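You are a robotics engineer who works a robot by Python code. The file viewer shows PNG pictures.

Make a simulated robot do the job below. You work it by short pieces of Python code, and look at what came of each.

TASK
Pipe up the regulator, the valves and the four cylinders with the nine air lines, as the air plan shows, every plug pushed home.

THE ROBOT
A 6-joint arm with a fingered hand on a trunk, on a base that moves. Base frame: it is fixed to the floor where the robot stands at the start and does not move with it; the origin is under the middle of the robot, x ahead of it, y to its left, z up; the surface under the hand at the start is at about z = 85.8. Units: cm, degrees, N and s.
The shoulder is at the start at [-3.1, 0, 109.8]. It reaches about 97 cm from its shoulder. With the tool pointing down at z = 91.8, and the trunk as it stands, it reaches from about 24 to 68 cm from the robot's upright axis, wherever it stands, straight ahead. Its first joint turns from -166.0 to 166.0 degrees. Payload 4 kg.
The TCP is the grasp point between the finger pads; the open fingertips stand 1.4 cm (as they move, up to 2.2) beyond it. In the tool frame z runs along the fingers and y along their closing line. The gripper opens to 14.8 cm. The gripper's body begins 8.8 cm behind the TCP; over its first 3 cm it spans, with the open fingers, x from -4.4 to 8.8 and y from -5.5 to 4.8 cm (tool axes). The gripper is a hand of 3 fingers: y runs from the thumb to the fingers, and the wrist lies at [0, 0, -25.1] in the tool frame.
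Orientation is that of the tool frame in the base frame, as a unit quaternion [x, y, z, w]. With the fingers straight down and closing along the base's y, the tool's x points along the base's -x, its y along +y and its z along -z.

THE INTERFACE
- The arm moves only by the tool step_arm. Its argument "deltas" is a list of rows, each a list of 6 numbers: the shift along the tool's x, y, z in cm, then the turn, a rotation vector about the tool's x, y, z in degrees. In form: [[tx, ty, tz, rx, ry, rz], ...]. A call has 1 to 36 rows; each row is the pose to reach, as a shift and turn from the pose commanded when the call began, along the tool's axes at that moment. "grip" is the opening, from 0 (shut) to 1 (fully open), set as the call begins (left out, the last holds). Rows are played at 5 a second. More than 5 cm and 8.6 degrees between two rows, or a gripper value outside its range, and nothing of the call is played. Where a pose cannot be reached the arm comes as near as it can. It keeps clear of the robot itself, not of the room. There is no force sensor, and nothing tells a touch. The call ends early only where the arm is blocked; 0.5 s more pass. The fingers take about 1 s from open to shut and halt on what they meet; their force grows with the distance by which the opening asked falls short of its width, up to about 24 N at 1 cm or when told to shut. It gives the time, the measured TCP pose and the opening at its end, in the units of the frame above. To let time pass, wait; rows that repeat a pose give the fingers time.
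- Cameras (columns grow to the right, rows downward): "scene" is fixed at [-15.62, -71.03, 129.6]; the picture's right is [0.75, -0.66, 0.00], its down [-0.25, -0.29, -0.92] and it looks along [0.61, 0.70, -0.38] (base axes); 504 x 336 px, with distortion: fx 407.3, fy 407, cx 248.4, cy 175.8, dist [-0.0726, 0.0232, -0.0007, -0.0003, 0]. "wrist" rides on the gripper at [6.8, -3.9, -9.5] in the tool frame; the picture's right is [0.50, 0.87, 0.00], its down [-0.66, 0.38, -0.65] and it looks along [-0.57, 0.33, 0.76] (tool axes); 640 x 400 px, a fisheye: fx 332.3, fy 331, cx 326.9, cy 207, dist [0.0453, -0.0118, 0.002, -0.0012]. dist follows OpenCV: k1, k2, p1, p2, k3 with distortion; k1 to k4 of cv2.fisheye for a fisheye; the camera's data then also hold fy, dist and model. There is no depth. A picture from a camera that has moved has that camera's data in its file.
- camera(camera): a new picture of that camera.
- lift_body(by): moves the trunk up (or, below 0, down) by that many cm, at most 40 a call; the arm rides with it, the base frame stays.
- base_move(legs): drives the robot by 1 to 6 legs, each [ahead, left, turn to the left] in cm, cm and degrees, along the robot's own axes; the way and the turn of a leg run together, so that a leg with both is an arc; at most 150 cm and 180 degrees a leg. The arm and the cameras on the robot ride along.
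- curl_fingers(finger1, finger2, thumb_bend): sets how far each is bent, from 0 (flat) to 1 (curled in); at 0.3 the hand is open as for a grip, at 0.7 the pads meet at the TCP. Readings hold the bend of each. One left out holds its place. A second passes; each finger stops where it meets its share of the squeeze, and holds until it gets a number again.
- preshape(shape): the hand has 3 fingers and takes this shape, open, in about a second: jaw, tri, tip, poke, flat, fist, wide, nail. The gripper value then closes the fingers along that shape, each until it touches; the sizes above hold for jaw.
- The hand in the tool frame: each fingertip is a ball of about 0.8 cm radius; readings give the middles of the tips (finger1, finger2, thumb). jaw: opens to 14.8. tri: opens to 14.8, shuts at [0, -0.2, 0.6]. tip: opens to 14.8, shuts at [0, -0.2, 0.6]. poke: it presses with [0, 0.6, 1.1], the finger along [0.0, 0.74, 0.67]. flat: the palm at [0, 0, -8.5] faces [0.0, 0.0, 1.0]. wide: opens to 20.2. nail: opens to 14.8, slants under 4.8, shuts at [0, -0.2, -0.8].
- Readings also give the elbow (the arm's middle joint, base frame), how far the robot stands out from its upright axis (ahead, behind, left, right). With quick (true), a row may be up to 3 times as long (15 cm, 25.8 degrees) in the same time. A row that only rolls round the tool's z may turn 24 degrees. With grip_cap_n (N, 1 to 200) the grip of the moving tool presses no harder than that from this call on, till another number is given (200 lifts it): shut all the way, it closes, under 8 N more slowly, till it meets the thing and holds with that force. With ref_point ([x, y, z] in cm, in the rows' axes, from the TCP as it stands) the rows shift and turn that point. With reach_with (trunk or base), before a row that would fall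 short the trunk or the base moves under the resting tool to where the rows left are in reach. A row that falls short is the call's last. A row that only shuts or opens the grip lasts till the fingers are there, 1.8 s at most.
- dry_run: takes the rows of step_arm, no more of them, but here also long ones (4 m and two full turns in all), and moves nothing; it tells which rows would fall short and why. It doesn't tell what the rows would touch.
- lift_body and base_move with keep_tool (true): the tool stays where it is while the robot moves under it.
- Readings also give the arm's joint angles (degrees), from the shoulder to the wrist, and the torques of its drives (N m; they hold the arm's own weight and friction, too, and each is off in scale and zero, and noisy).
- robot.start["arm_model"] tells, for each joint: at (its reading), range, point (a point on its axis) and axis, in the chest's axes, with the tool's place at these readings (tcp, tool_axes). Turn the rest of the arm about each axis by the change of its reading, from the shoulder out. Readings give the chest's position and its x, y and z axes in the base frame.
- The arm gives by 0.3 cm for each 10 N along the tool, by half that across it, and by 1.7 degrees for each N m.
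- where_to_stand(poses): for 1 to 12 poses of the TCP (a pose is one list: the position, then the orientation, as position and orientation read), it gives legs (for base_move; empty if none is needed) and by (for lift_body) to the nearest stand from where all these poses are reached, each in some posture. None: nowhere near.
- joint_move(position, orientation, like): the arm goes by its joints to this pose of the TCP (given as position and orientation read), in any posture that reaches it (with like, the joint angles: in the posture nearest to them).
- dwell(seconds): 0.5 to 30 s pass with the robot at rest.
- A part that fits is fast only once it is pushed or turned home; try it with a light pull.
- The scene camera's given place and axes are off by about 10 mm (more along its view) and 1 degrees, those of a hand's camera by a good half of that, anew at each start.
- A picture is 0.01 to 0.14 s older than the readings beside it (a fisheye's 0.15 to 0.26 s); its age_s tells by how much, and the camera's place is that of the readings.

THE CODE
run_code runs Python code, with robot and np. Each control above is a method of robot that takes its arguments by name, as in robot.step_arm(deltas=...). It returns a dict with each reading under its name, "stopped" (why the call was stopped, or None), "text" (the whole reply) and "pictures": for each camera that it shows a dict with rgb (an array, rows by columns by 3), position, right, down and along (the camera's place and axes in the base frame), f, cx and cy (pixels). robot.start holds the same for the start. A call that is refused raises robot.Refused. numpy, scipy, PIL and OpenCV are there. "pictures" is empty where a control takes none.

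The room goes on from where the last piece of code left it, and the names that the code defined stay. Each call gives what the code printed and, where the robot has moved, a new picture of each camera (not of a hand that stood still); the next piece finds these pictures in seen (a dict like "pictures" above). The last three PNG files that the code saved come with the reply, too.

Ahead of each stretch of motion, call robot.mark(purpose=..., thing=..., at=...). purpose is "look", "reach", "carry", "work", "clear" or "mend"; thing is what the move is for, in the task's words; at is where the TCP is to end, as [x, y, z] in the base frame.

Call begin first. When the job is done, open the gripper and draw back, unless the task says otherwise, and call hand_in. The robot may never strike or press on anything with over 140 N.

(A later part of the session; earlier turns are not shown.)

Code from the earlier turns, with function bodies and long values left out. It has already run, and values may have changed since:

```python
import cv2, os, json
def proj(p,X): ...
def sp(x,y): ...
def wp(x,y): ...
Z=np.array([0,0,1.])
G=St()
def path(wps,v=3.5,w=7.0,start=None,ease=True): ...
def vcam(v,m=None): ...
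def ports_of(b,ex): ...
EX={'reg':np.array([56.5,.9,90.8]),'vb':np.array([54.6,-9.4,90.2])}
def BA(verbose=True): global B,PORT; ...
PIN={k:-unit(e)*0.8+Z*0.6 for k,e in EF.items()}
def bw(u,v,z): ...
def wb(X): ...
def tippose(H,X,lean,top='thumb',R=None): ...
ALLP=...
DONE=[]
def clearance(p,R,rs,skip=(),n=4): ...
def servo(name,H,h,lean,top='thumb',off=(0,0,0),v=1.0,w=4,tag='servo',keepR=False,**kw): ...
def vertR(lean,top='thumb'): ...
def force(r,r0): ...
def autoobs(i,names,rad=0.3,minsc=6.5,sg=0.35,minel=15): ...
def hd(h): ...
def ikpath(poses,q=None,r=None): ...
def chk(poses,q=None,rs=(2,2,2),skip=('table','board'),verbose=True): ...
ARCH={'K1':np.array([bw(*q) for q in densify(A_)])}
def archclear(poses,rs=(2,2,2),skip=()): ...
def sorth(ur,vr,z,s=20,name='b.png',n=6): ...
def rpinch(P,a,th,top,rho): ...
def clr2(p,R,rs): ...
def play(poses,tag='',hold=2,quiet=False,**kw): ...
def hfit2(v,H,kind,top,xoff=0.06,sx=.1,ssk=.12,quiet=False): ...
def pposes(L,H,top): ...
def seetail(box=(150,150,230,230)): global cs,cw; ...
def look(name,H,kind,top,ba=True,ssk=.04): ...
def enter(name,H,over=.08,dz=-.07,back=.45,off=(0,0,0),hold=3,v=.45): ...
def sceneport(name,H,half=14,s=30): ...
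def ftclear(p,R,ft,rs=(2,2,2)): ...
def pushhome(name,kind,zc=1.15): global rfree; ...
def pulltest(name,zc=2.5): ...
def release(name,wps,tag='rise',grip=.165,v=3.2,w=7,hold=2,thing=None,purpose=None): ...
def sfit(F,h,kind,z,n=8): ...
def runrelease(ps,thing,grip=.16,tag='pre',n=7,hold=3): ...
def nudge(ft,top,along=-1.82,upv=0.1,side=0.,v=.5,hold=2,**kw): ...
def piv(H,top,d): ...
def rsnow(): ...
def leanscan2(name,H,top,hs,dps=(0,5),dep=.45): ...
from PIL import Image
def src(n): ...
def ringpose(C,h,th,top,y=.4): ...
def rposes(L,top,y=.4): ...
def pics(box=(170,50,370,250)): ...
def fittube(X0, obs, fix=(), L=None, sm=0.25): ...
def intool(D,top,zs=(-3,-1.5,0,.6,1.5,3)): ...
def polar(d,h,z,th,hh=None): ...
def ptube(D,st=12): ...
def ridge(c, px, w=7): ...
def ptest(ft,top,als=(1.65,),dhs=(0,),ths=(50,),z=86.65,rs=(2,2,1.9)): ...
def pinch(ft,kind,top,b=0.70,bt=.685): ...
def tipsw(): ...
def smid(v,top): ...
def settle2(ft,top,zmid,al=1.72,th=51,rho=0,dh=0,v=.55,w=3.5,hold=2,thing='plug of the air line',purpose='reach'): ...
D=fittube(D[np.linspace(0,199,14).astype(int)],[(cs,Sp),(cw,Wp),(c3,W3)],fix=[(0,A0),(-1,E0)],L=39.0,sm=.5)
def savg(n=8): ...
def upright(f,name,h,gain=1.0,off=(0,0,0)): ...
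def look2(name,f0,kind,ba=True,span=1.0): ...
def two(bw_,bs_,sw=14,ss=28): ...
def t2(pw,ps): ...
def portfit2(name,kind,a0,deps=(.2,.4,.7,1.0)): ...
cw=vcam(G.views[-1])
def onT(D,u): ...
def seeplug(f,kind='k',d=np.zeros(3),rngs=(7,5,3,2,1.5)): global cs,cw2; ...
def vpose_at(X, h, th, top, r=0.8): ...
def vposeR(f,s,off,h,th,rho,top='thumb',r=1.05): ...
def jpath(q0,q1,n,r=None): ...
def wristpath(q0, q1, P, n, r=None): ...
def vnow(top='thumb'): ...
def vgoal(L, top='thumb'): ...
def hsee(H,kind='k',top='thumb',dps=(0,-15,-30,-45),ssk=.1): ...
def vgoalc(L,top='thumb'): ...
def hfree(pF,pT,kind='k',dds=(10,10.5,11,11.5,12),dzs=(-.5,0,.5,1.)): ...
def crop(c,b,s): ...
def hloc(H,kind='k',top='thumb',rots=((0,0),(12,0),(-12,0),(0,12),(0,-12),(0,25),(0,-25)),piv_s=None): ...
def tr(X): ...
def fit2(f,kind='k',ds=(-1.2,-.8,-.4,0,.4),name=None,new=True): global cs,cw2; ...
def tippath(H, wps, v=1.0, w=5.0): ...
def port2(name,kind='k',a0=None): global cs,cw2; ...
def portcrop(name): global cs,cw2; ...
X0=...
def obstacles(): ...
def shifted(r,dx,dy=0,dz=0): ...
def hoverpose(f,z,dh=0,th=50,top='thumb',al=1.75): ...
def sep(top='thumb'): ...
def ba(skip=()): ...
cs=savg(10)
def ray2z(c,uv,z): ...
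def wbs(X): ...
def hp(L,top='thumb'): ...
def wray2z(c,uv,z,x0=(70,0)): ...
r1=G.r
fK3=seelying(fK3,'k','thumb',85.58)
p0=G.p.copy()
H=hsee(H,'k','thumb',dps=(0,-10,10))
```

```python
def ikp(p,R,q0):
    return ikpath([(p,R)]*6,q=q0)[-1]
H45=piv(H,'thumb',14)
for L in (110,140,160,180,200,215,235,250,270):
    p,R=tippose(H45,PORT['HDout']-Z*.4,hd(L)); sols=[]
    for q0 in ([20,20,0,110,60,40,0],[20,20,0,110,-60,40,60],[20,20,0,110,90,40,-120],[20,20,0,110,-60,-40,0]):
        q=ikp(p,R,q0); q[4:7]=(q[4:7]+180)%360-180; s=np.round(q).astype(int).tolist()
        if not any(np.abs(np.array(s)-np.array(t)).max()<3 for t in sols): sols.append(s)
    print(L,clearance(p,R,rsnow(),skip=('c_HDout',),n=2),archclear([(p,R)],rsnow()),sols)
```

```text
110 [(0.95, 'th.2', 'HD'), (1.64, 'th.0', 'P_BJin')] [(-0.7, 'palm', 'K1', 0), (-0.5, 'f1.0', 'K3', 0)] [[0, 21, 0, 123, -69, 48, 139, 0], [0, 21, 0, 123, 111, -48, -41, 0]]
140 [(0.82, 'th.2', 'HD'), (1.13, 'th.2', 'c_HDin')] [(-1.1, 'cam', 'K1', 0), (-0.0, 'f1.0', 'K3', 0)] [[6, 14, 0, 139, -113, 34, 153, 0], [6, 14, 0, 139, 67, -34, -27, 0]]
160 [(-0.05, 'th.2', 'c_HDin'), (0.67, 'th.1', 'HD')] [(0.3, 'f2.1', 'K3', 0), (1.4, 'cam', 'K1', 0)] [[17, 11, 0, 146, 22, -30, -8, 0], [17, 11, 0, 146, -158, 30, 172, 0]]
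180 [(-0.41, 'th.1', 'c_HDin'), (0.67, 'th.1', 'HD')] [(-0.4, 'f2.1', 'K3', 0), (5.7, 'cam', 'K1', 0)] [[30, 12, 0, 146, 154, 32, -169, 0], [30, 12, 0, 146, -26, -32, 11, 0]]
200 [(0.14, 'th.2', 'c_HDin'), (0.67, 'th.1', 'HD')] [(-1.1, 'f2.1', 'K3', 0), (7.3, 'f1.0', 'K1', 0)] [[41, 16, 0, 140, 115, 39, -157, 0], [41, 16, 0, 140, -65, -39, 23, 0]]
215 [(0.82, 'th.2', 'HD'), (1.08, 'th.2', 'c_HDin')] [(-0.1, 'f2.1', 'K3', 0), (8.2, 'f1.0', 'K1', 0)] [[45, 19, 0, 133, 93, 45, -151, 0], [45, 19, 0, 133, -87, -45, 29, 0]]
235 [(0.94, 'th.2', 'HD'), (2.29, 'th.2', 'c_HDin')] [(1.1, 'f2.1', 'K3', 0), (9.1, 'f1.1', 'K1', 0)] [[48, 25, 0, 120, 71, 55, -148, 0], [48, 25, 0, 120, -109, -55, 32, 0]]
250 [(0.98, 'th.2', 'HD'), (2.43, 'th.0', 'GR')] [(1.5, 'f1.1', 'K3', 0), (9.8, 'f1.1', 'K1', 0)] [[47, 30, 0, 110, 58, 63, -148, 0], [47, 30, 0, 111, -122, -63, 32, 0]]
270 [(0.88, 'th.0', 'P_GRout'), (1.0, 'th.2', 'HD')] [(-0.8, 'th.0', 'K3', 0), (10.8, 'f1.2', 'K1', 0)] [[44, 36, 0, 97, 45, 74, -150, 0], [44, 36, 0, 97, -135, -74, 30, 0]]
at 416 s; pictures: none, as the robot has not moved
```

```python
wps=hp([(68.3,11.3,93,69,49),(66,7,102,73,35),(62,1,110,90,18),(55,-4,113.5,130,6),(47,-8,113,180,-4),(42,-11.5,109.5,220,-24),(40.5,-12.5,104.5,240,-42)])
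ps=path(wps,v=2.6,w=7); Q=chk(ps,skip=('table',),rs=rsnow()); print(archclear(ps,rsnow())); print(np.round(Q[::3,:7]))
print([round(float(np.linalg.norm(p+R.apply(H['F']-H['a']*3.2)-PORT['v4k']-Z*3.2)),1) for p,R in ps[::3]])
```

```text
rows 35 end q [  50.   14.    0.  113.   53.   69. -131.] min margin [114.  65.  99.  33.  99.  22.  41.] min q6 56 max step 13 err 0.02 clear ((0.73, 'cam', 'wall'), 0)
[(2.5, 'wrist', 'K1', 0), (5.5, 'th.2', 'K3', 34)]
[[  14.   53.    0.   64.   65.   58.   67.]
 [  15.   46.    0.   63.   51.   62.   79.]
 [  16.   41.    0.   55.   36.   73.   88.]
 [  16.   41.    0.   44.   23.   89.   85.]
 [  16.   36.    0.   46.   15.   93.   67.]
 [  16.   28.    0.   57.    8.   91.   47.]
 [  17.   20.    0.   71.    5.   83.   26.]
 [  19.   12.    0.   84.    4.   75.    4.]
 [  23.    5.    0.   95.    7.   66.  -22.]
 [  32.    0.    0.  106.   21.   57.  -56.]
 [  41.    2.    0.  112.   37.   58.  -94.]
 [  50.   12.    0.  113.   51.   67. -127.]]
[30.2, 27.2, 25.0, 24.1, 23.7, 23.7, 23.3, 23.4, 23.7, 23.5, 22.8, 21.1]
at 416 s; pictures: none, as the robot has not moved
```

```python
ps_all=ps
play(ps_all[:18],tag='carry',hold=0); print(sep()); H=hsee(H,'k','thumb',dps=(0,10,20,30)); pics((200,60,400,240))
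```

```text
t 420.4 pos [51.28, -13.24, 114.08] err [-0.11 -0.14 -0.07] rot err [ 0.12 -0.06 -0.01] gap 1.61 stopped None
  tips [[1.46, 0.85, 0.77], [-1.11, 0.57, 1.0], [0.03, -1.95, 0.6]] bend [0.65, 0.66, 0.64] 
  q [16.5, 22.4, 0.0, 66.7, 5.4, 85.5, 33.2] tau [0.64, -19.13, 0.24, -7.66, -0.05, 0.08, 0.07]
2.6
in hand F [0.31 0.11 2.32] a [ 0.05 -0.53  0.85] phi 31.9 skew 2.7 | along -1.54 up 0.25 side 0.07 n [39] rms 0.48
in hand F [0.31 0.11 2.33] a [ 0.04 -0.53  0.85] phi 32.0 skew 2.5 | along -1.54 up 0.26 side 0.07 n [36] rms 0.40
in hand F [0.3  0.11 2.34] a [ 0.05 -0.54  0.84] phi 32.6 skew 2.7 | along -1.56 up 0.28 side 0.05 n [37] rms 0.52
in hand F [ 0.39 -0.35  1.81] a [ 0.12 -0.83  0.54] phi 56.9 skew 6.8 | along -1.41 up 0.20 side 0.04 n [17] rms 0.81
BEST phi 31.9 skew 2.7 | along -1.54 up 0.25 side 0.07 n [39] rms 0.48 world F [ 52.98  -4.16 111.74] [-0.41  0.43 -0.81] r [1.69 1.25 1.95]
at 420 s; pictures: scene, wrist, a.png, w.png, s.png
```

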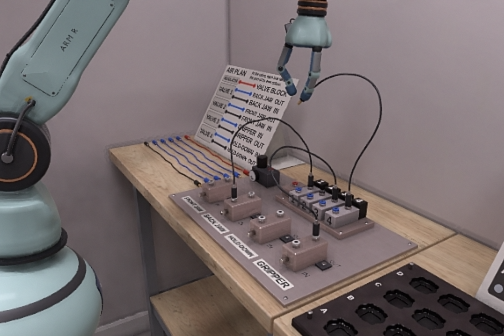

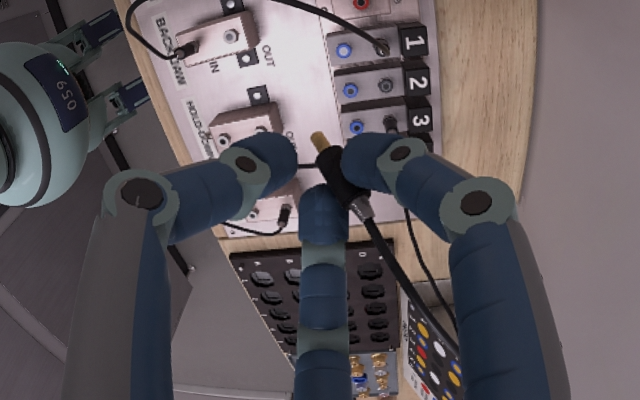

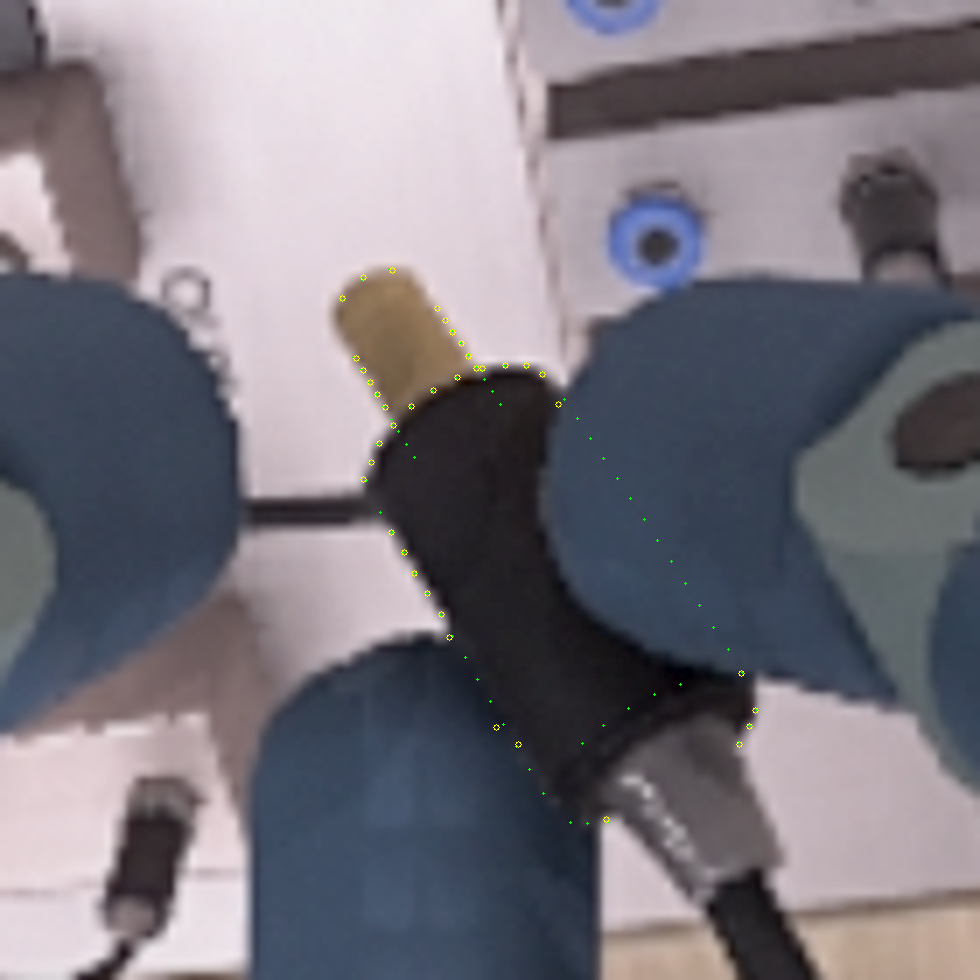

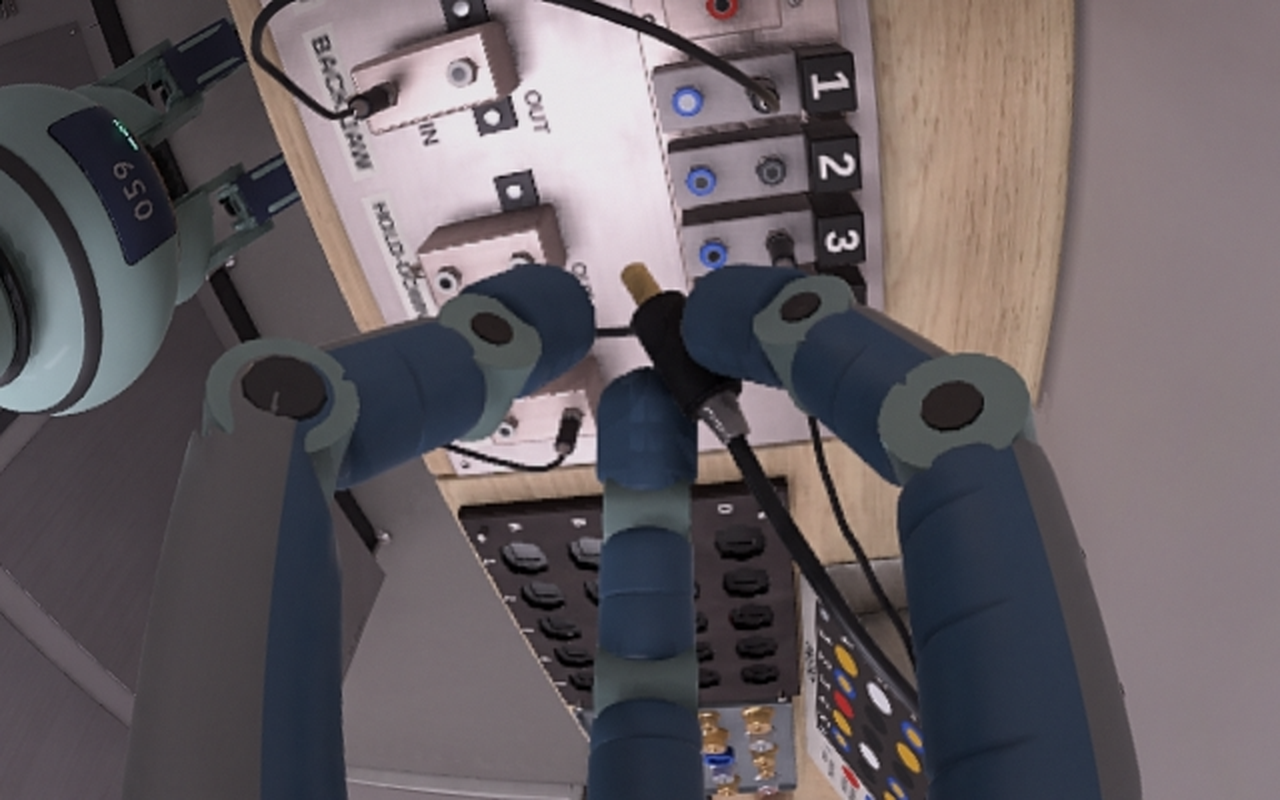

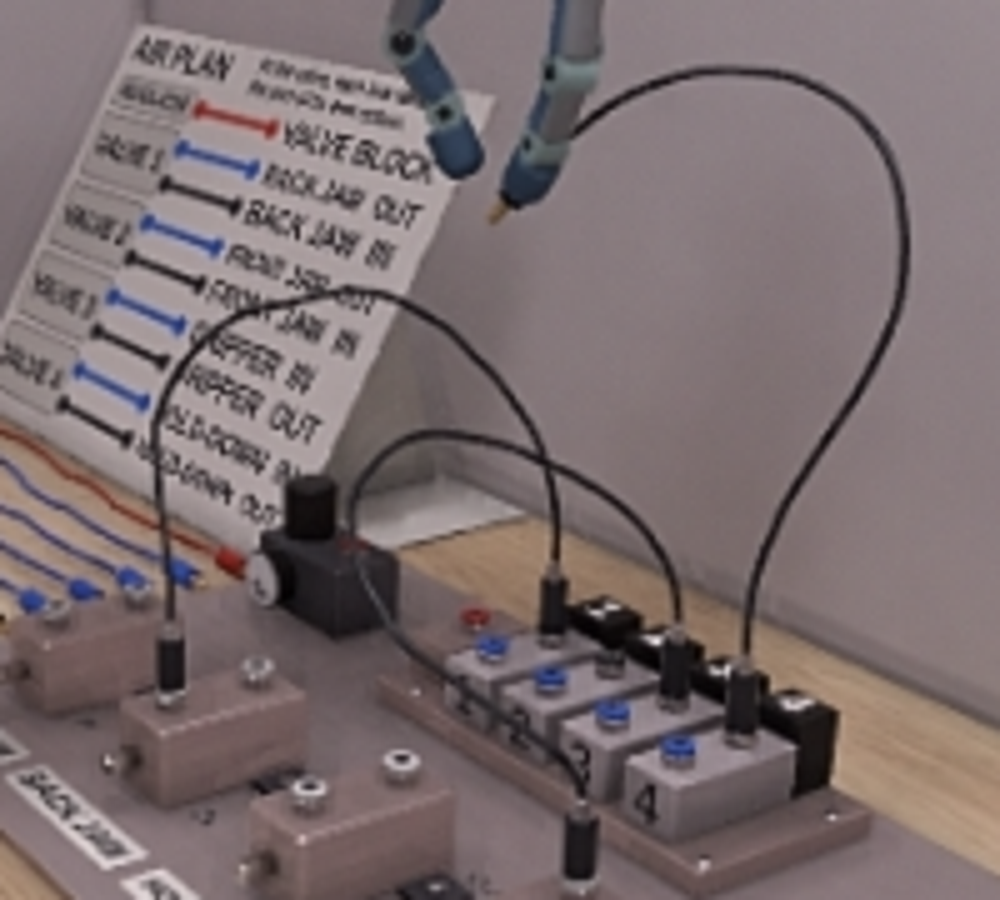

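```python
t=autoobs(len(G.views)-1,[k for k in ALLP if k not in DONE],.25,minel=12); BA(False)
cw=vcam(G.views[-1]); cs=savg(6)
wp=np.array([(563,452),(555,463),(535,468),(500,462),(470,453),(445,445),(597,331),(615,331.5),(632,332)])/2.
sp=np.array([(582,797),(570,772),(545,748),(500,718),(450,685),(400,648),(370,590),(355,540),(355,495),(375,460),(410,440),(450,433),(500,445),(550,468),(600,498),(650,550),(675,590),(680,625)])/5.+[200,60]
X0=[bw(*x) for x in [(42.6,-22.8,94),(41.5,-22.3,96.5),(38,-20.5,97.5),(35.5,-18,99.5),(35,-16,102.5),(37,-14,105),(41,-13,106),(45,-12.6,105),(49,-12.5,103.5),(53,-12.5,101),(56,-12.5,98),(56.9,-12.6,94.1)]]
D=fittube(X0,[(cw,wp),(cs,sp)],fix=[(0,PORT['GRout']+Z*3.25),(11,PORT['v3k']+Z*3.25)],L=39)
print(np.round(wbs(D[::14]),1).tolist())
def drawcurve(c,Ds,s=2):
    im=np.ascontiguousarray(np.array(Image.fromarray(c['rgb']).resize((c['rgb'].shape[1]*s,c['rgb'].shape[0]*s),Image.BICUBIC)))
    import cv2
    for D in Ds:
        for q in (proj(c,D[::3])+.5)*s: cv2.circle(im,(int(q[0]),int(q[1])),1,(0,255,0),-1)
    return im
Image.fromarray(drawcurve(cw,[D,ARCH['K1']])).save('a.png'); Image.fromarray(drawcurve(cs,[D,ARCH['K1']],4)[240:1100,700:1700]).save('b.png')
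```

```text
Traceback (most recent call last):
  File "code342", line 1, in <module>
    t=autoobs(len(G.views)-1,[k for k in ALLP if k not in DONE],.25,minel=12); BA(False)
                                                                               ~~^^^^^^^
  File "code10", line 52, in BA
    so=least_squares(f,x0,loss='soft_l1',f_scale=2.0)
  File "code10", line 44, in f
    m,s,b,ex,D=unpack(x); P=ports_of(b,ex); res=[]
               ~~~~~~^^^
  File "code10", line 42, in unpack
    return x[:6],x[6:12],x[12:23],ex,x[n:].reshape(-1,6)
                                     ~~~~~~~~~~~~~^^^^^^
ValueError: cannot reshape array of size 376 into shape (6)
at 420 s; pictures: none, as the robot has not moved
```

```python
dU=PORT['FJout']-PORT['FJin']
B=np.r_[np.degrees(np.arctan2(dU[1],dU[0])),PORT['FJin'],np.linalg.norm(dU),np.linalg.norm(PORT['FJin']-PORT['BJin']),PORT['v1b'],np.linalg.norm(PORT['v1k']-PORT['v1b']),np.linalg.norm(PORT['v1b']-PORT['v2b'])]
print(B, max(np.abs(ports_of(B,EX)[k]-PORT[k]).max() for k in PORT))
import re,inspect
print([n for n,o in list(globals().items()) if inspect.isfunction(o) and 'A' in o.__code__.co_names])
t=ba(); cw=vcam(G.views[-1]); cs=savg(6)
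wp=np.array([(563,452),(555,463),(535,468),(500,462),(470,453),(445,445),(597,331),(615,331.5),(632,332)])/2.
sp=np.array([(582,797),(570,772),(545,748),(500,718),(450,685),(400,648),(370,590),(355,540),(355,495),(375,460),(410,440),(450,433),(500,445),(550,468),(600,498),(650,550),(675,590),(680,625)])/5.+[200,60]
X0=[bw(*x) for x in [(42.6,-22.8,94),(41.5,-22.3,96.5),(38,-20.5,97.5),(35.5,-18,99.5),(35,-16,102.5),(37,-14,105),(41,-13,106),(45,-12.6,105),(49,-12.5,103.5),(53,-12.5,101),(56,-12.5,98),(56.9,-12.6,94.1)]]
D=fittube(X0,[(cw,wp),(cs,sp)],fix=[(0,PORT['GRout']+Z*3.25),(11,PORT['v3k']+Z*3.25)],L=39)
print(np.round(wbs(D[::14]),1).tolist())
def drawcurve(c,Ds,s=2):
    im=np.ascontiguousarray(np.array(Image.fromarray(c['rgb']).resize((c['rgb'].shape[1]*s,c['rgb'].shape[0]*s),Image.BICUBIC)))
    for D in Ds:
        for q in (proj(c,D[::3])+.5)*s: cv2.circle(im,(int(q[0]),int(q[1])),1,(0,255,0),-1)
    return im
Image.fromarray(drawcurve(cw,[D,ARCH['K1']])).save('a.png'); Image.fromarray(drawcurve(cs,[D,ARCH['K1']],4)[240:1100,700:1700]).save('b.png')
```

```text
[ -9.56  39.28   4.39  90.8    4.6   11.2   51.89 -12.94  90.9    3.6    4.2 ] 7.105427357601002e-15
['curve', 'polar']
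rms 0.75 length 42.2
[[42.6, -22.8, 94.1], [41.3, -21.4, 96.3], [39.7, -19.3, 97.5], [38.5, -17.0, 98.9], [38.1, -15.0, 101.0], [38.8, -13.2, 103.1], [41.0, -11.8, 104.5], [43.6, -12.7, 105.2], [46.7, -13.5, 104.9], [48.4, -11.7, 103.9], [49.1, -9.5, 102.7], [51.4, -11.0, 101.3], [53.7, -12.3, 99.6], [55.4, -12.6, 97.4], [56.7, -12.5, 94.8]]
at 420 s; pictures: a.png, b.png
```

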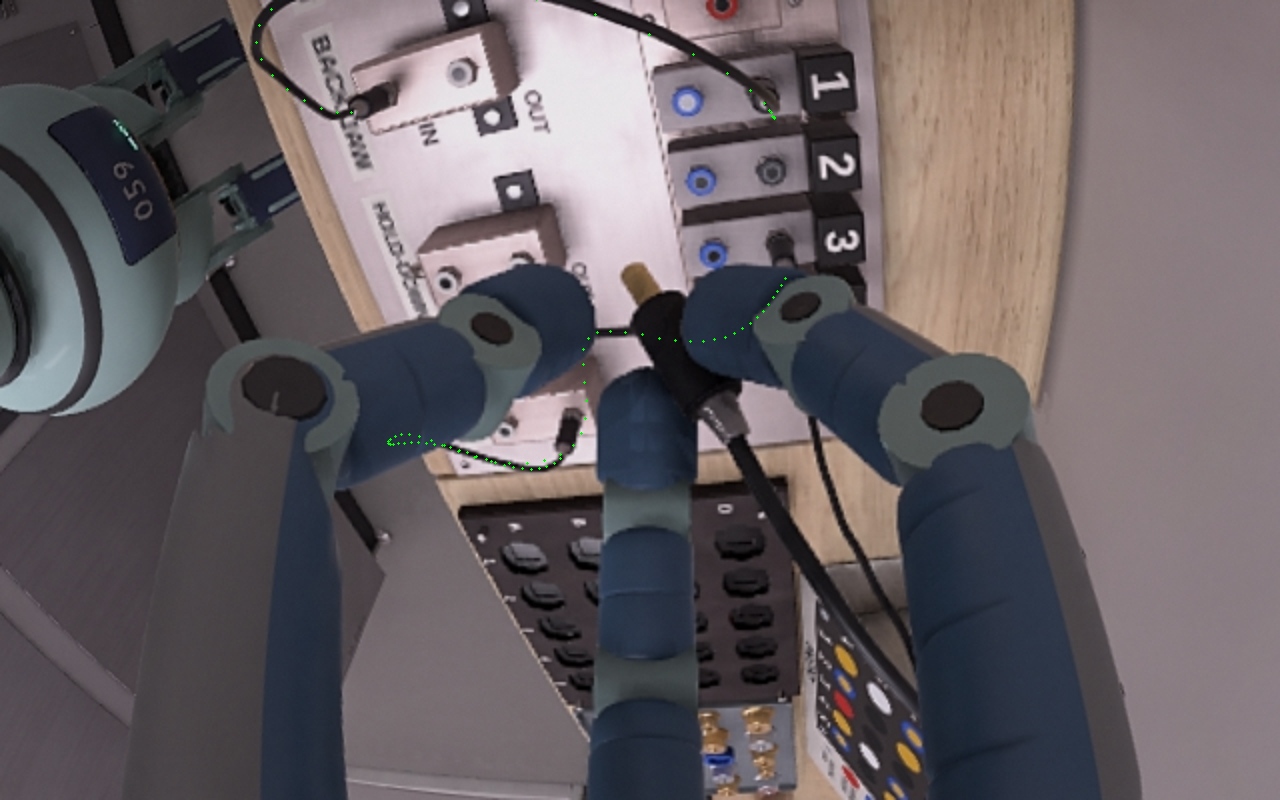

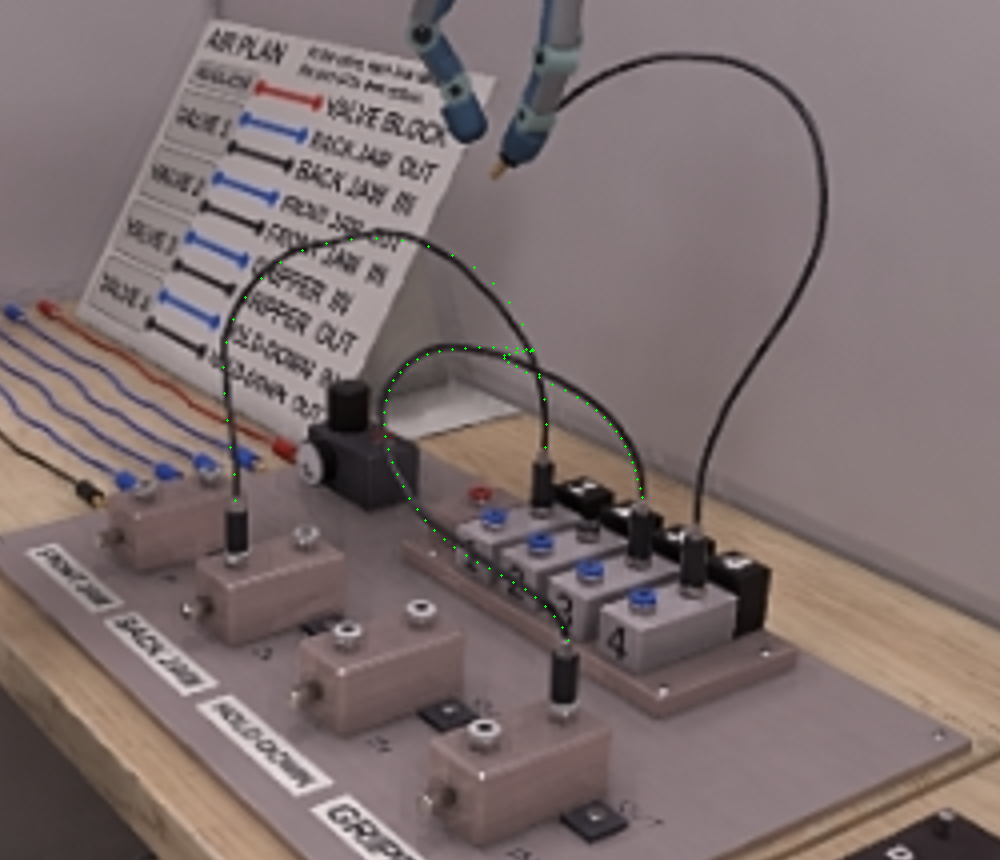

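```python
X0=[bw(*x) for x in [(42.6,-22.8,94),(41.3,-21.2,96.4),(39.5,-18.5,97.8),(38.7,-15.5,99.6),(39.2,-12.6,101.8),(41.5,-10.5,103.4),(44.8,-9.6,103.9),(48.3,-9.5,103),(51.5,-10.2,101.3),(54.2,-11.3,99.2),(56.1,-12.2,96.8),(56.9,-12.6,94.1)]]
D=fittube(X0,[(cw,wp),(cs,sp)],fix=[(0,PORT['GRout']+Z*3.25),(11,PORT['v3k']+Z*3.25)],L=38.5,sm=1.0)
print(np.round(wbs(D[::14]),1).tolist()); ARCH['K3']=D
Image.fromarray(drawcurve(cw,[D,ARCH['K1']])).save('a.png')
H35=piv(H,'thumb',3)
for L in (60,90,110,140,160,180,200,215,235,250,270,300):
    p,R=tippose(H35,PORT['HDout']-Z*.4,hd(L))
    print(L,clearance(p,R,rsnow(),skip=('c_HDout',),n=2),archclear([(p,R)],rsnow()),archclear([(PORT['HDout']+Z*2,vertR(hd(L)))]))
```

```text
rms 0.59 length 38.7
[[42.7, -22.8, 94.0], [41.4, -21.5, 96.1], [39.9, -19.6, 97.3], [38.8, -17.5, 98.5], [38.4, -15.3, 100.1], [39.0, -13.1, 101.6], [40.4, -11.1, 102.8], [42.5, -9.7, 103.5], [45.1, -8.9, 103.7], [47.8, -9.0, 103.3], [50.1, -9.9, 102.3], [52.2, -11.0, 100.9], [54.0, -12.0, 99.2], [55.6, -12.6, 97.2], [56.8, -12.7, 94.7]]
60 [(1.35, 'th.2', 'HD'), (3.25, 'f2.2', 'c_HDin')] [(-1.0, 'palm', 'K3', 0), (1.3, 'body', 'K1', 0)] [(-1.4, 'body', 'K3', 0), (8.3, 'cam', 'K1', 0)]
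90 [(1.41, 'th.2', 'HD'), (2.9, 'f2.2', 'c_HDin')] [(1.2, 'palm', 'K3', 0), (1.6, 'body', 'K1', 0)] [(-1.4, 'body', 'K3', 0), (6.0, 'cam', 'K1', 0)]
110 [(1.35, 'th.2', 'HD'), (2.53, 'th.0', 'P_BJin')] [(1.5, 'palm', 'K1', 0), (2.2, 'palm', 'K3', 0)] [(-1.4, 'body', 'K3', 0), (6.1, 'cam', 'K1', 0)]
140 [(1.3, 'th.2', 'HD'), (1.35, 'th.2', 'c_HDin')] [(-0.9, 'cam', 'K1', 0), (0.9, 'f2.0', 'K3', 0)] [(-1.4, 'body', 'K3', 0), (5.8, 'cam', 'K1', 0)]
160 [(0.45, 'th.2', 'c_HDin'), (1.3, 'th.2', 'HD')] [(-0.2, 'f2.0', 'K3', 0), (1.3, 'cam', 'K1', 0)] [(-1.4, 'body', 'K3', 0), (4.5, 'cam', 'K1', 0)]
180 [(0.29, 'th.2', 'c_HDin'), (1.3, 'th.2', 'HD')] [(-0.8, 'f2.0', 'K3', 0), (5.5, 'cam', 'K1', 0)] [(-1.4, 'body', 'K3', 0), (4.9, 'cam', 'K1', 0)]
200 [(0.63, 'th.2', 'c_HDin'), (1.3, 'th.2', 'HD')] [(0.2, 'f2.0', 'K3', 0), (7.2, 'f1.0', 'K1', 0)] [(-1.4, 'body', 'K3', 0), (6.8, 'cam', 'K1', 0)]
215 [(1.3, 'th.2', 'HD'), (1.37, 'th.2', 'c_HDin')] [(0.5, 'body', 'K3', 0), (7.9, 'f1.0', 'K1', 0)] [(-1.4, 'body', 'K3', 0), (6.4, 'f1.0', 'K1', 0)]
235 [(1.33, 'th.2', 'HD'), (2.45, 'th.2', 'c_HDin')] [(0.2, 'f1.0', 'K3', 0), (9.0, 'f1.1', 'K1', 0)] [(-1.4, 'body', 'K3', 0), (6.1, 'f1.0', 'K1', 0)]
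250 [(1.39, 'th.2', 'HD'), (2.92, 'f1.2', 'c_HDin')] [(-0.7, 'f1.0', 'K3', 0), (9.6, 'f1.1', 'K1', 0)] [(-1.4, 'body', 'K3', 0), (6.5, 'f1.0', 'K1', 0)]
270 [(1.41, 'th.2', 'HD'), (1.77, 'th.0', 'P_GRout')] [(-0.8, 'f1.0', 'K3', 0), (10.5, 'f1.1', 'K1', 0)] [(-1.4, 'body', 'K3', 0), (7.7, 'f1.0', 'K1', 0)]
300 [(1.32, 'th.2', 'HD'), (3.16, 'f1.2', 'c_HDin')] [(0.7, 'f1.0', 'K3', 0), (11.1, 'f2.0', 'K1', 0)] [(-1.4, 'body', 'K3', 0), (8.7, 'f2.0', 'K1', 0)]
at 420 s; pictures: a.png
```

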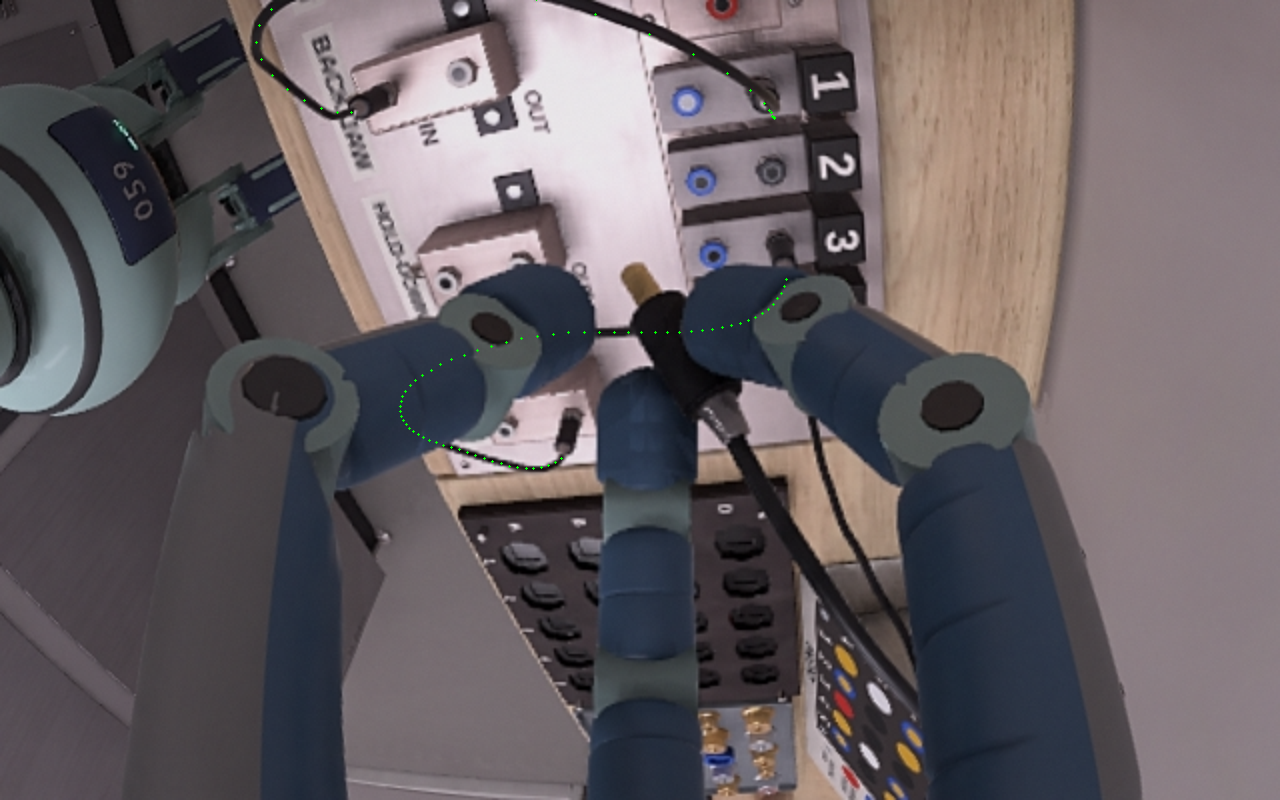

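```python
H35=piv(H,'thumb',3); pe,Re=tippose(H35,PORT['HDout']+Z*1.8+bw(.1,-.2,0),hd(238)); print(wb(pe+Re.apply(PIN['thumb'])))
wps=hp([(48.5,-9,113,178,-4),(45,-13.3,109.5,220,-18),(44.3,-14.5,103,238,-32),(43.5,-13.3,98,238,-35)])+[(pe,Re)]
ps=path(wps,v=2.2,w=7); Q=chk(ps,skip=('table',),rs=rsnow()); print(np.round(Q[::3,:7]))
for j,(p,R) in enumerate(ps):
    if j%2==0:
        Tp=np.array([p+R.apply(H35['F']+H35['a']*s) for s in (1.2,0,-2.3,-4)]); print(j,np.round(wb(Tp[0]),1),archclear([(p,R)],rsnow())[0][:3],'plug-K3 %.1f'%np.linalg.norm(Tp[:,None]-ARCH['K3'][None],axis=2).min())
```

```text
[ 42.71 -12.16  95.64]
rows 20 end q [  44.   20.    0.  117.   57.   51. -135.] min margin [119.  89.  99.  30. 107.  31.  37.] min q6 51 max step 12 err 0.02 clear ((2.97, 'th.2', 'c_HDout'), 19)
[[  17.   21.    0.   69.    5.   84.   29.]
 [  19.   14.    0.   81.    4.   76.    6.]
 [  24.    8.    0.   90.    6.   68.  -20.]
 [  31.    5.    0.   98.   16.   61.  -52.]
 [  39.    8.    0.  103.   30.   60.  -86.]
 [  45.   17.    0.  106.   45.   62. -119.]
 [  45.   20.    0.  115.   55.   53. -132.]]
0 [ 51.8  -4.  110.9] (8.3, 'th.2', 'K1') plug-K3 10.0
2 [ 49.8  -5.8 110.7] (9.1, 'f1.2', 'K1') plug-K3 8.3
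4 [ 48.   -7.6 110.4] (8.4, 'th.2', 'K3') plug-K3 7.1
6 [ 46.7  -9.3 110. ] (7.8, 'th.2', 'K3') plug-K3 6.4
8 [ 45.6 -11.  109.1] (7.2, 'th.2', 'K3') plug-K3 5.8
10 [ 44.7 -12.5 107.7] (6.3, 'f1.2', 'K3') plug-K3 5.3
12 [ 44.3 -13.6 105.7] (4.9, 'f1.2', 'K3') plug-K3 4.8
14 [ 44.2 -14.2 101.6] (2.7, 'f1.2', 'K3') plug-K3 4.8
16 [ 43.8 -13.7  97.4] (0.4, 'f1.1', 'K3') plug-K3 4.4
18 [ 43.  -12.2  93.4] (-0.6, 'th.0', 'K3') plug-K3 5.0
at 420 s; pictures: none, as the robot has not moved
```

```python
play(ps,tag='hover',hold=2); print(sep()); H=hsee(H,'k','thumb',dps=(0,8,16)); H=look('HDout',H,'k','thumb'); pics((200,100,400,280))
```

```text
t 425.0 pos [39.48, -19.8, 95.68] err [0.07 0.01 0.  ] rot err [ 0.35  0.1  -0.07] gap 1.6 stopped None
  tips [[1.46, 0.85, 0.77], [-0.98, 0.61, 0.99], [0.03, -1.95, 0.6]] bend [0.65, 0.66, 0.64] 
  q [44.0, 19.8, 0.0, 117.3, 57.5, 51.3, -134.2] tau [1.35, -15.7, -0.16, -4.98, 0.34, 0.26, 0.07]
2.46
in hand F [0.33 0.07 2.3 ] a [ 0.04 -0.55  0.83] phi 33.7 skew 2.5 | along -1.55 up 0.24 side 0.02 n [41] rms 0.85
in hand F [0.32 0.08 2.32] a [ 0.04 -0.56  0.83] phi 33.9 skew 2.5 | along -1.56 up 0.26 side 0.01 n [39] rms 0.60
in hand F [0.31 0.08 2.33] a [ 0.04 -0.56  0.83] phi 33.8 skew 2.4 | along -1.57 up 0.27 side 0.00 n [40] rms 0.76
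BEST phi 33.9 skew 2.5 | along -1.56 up 0.26 side 0.01 n [39] rms 0.60 world F [ 42.78 -11.68  93.79] [ 0.01  0.02 -1.  ] r [1.69 1.15 1.95]
in hand F [0.32 0.08 2.32] a [ 0.04 -0.56  0.83] phi 33.8 skew 2.5 | along -1.56 up 0.26 side 0.01 n [39] rms 0.59
tip-port (u,v,z) [ 0.25 -0.11  1.8 ] axis [ 0.01  0.02 -1.  ] tilt 1.2
at 425 s; pictures: scene, wrist, a.png, w.png, s.png
```

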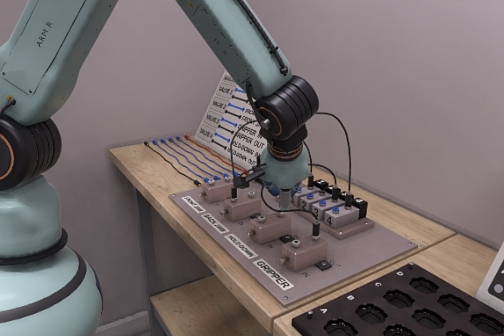

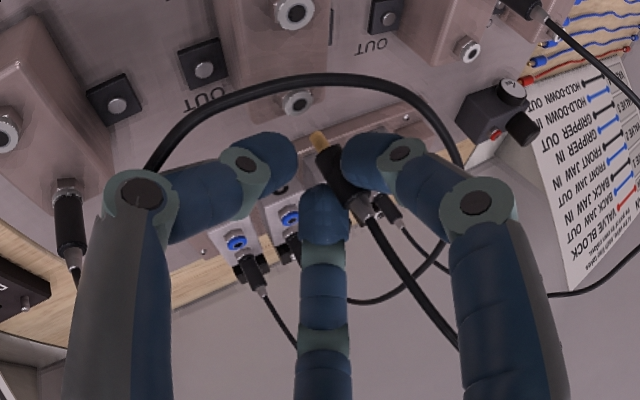

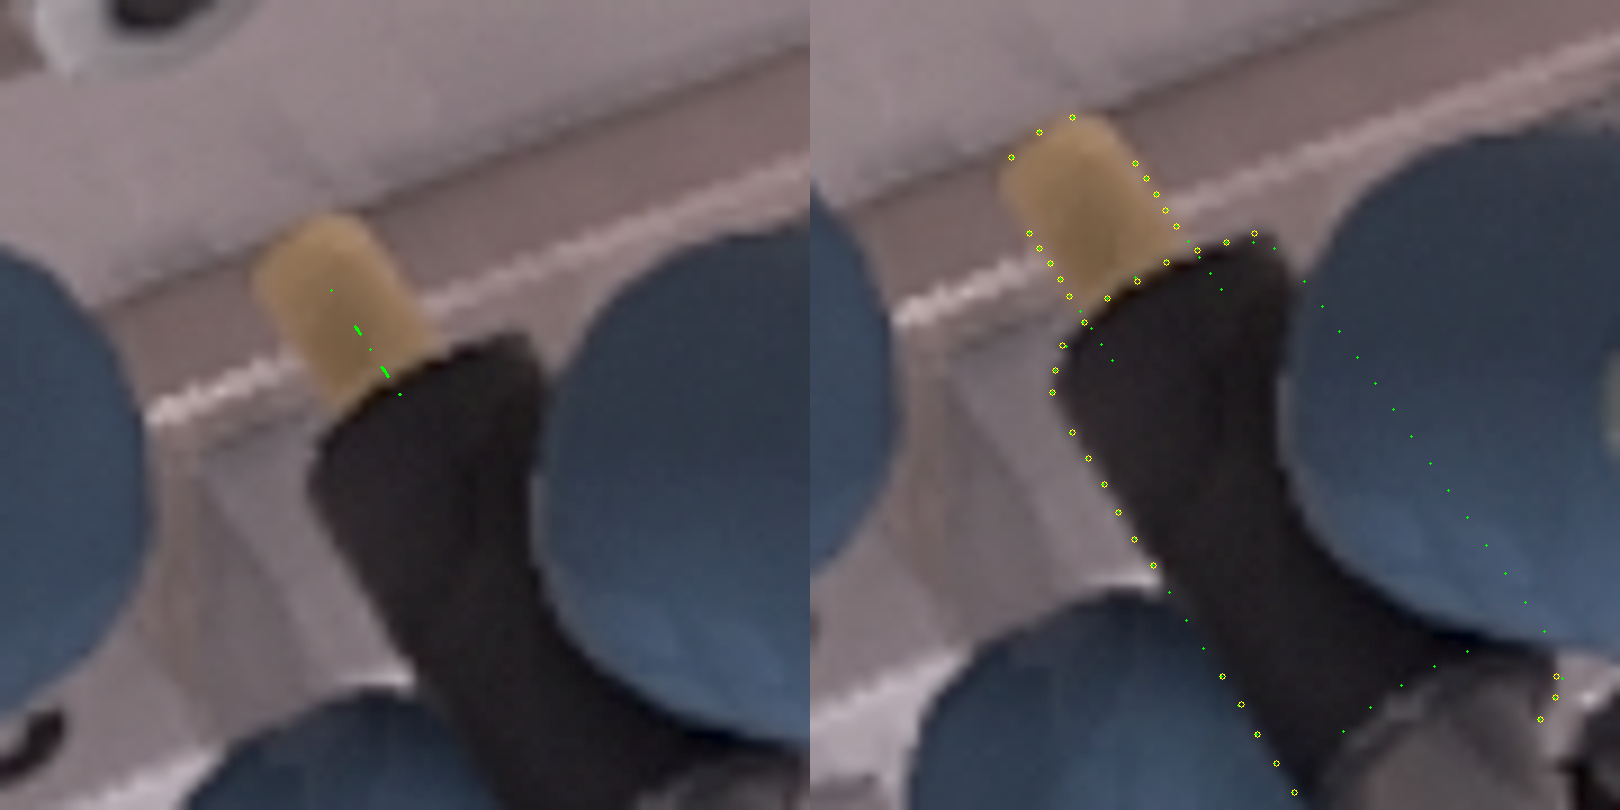

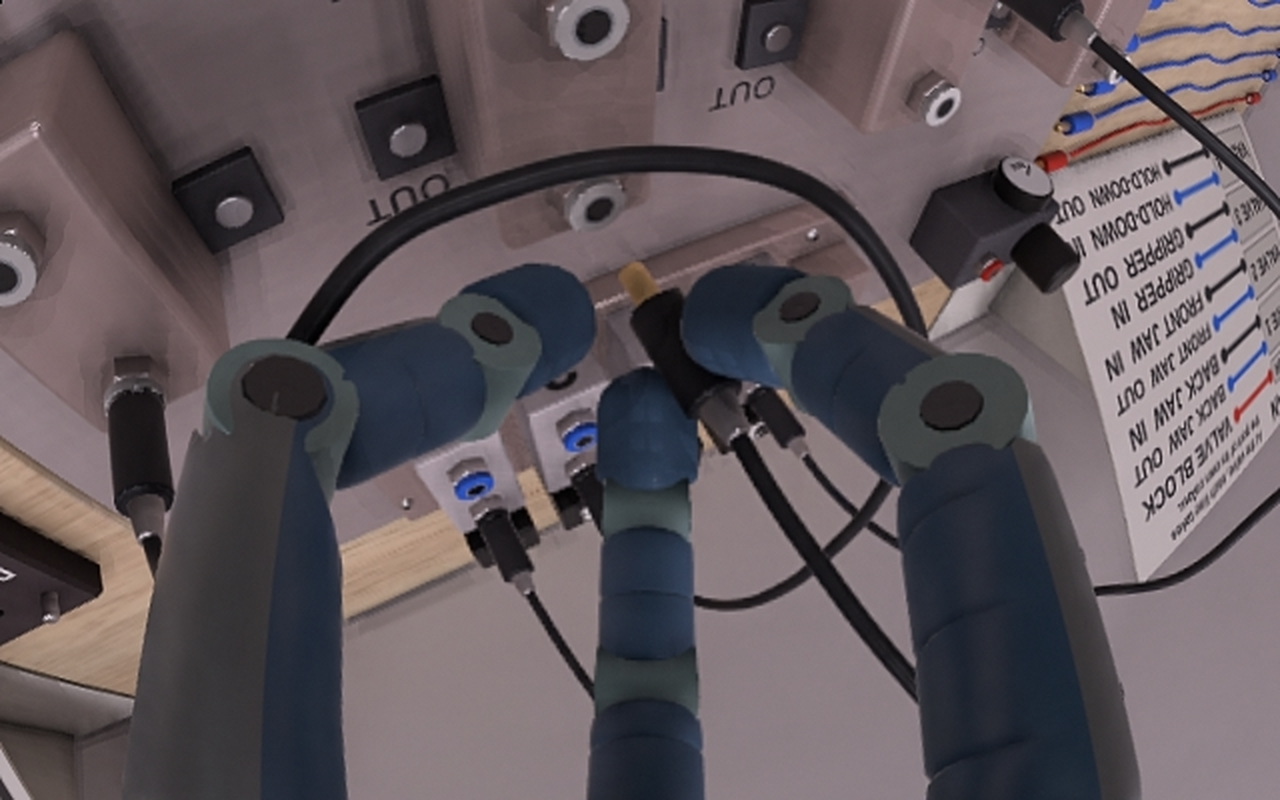

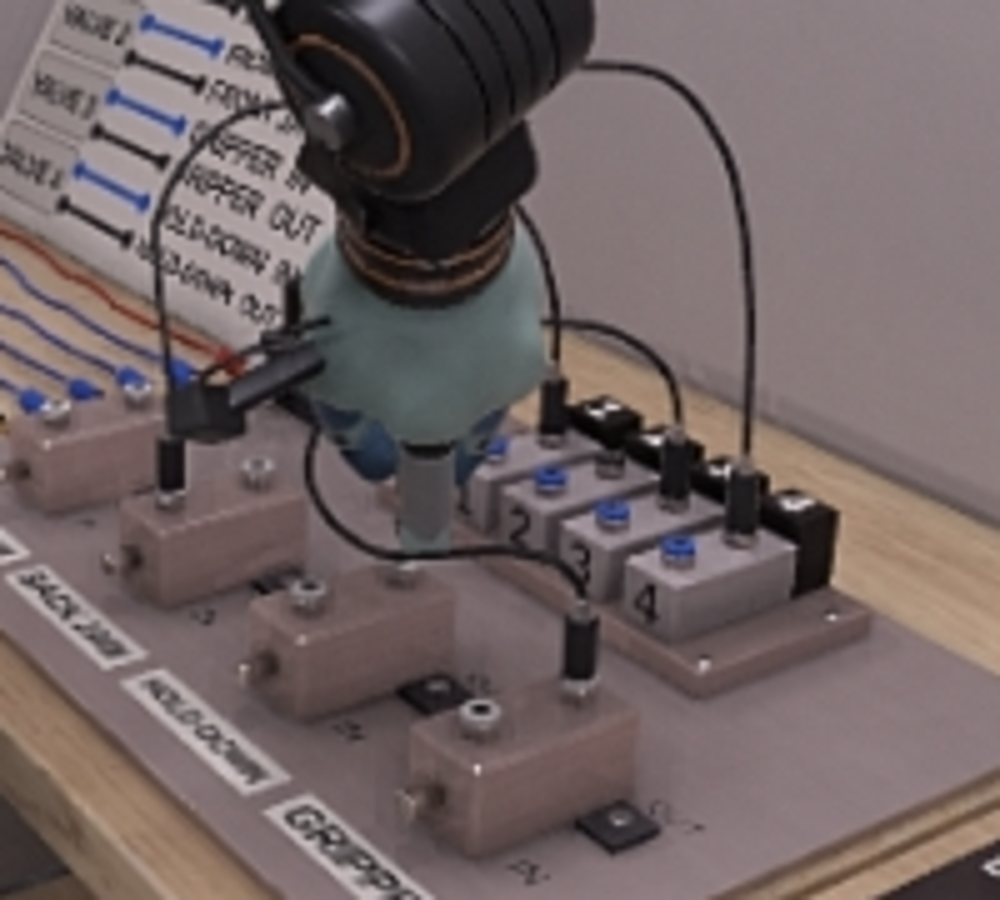

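```python
servo('HDout',H,.35,hd(238))
H=look('HDout',H,'k','thumb')
```

```text
t 426.0 pos [39.29, -19.8, 94.23] err [ 0.05 -0.18 -0.02] rot err [0.05 0.21 0.  ] gap 1.6 stopped None
  tips [[1.46, 0.85, 0.77], [-0.98, 0.61, 0.99], [0.03, -1.95, 0.6]] bend [0.65, 0.66, 0.64] 
  q [43.4, 20.8, 0.0, 117.8, 57.3, 49.3, -135.2] tau [1.27, -16.29, -0.25, -4.77, 0.24, 0.21, 0.1]
in hand F [0.29 0.08 2.35] a [ 0.04 -0.57  0.82] phi 34.5 skew 2.4 | along -1.58 up 0.30 side -0.01 n [44] rms 0.60
tip-port (u,v,z) [-0.01 -0.16  0.43] axis [-0.   -0.02 -1.  ] tilt 0.9
at 426 s; pictures: scene, wrist, c.png, a.png
```

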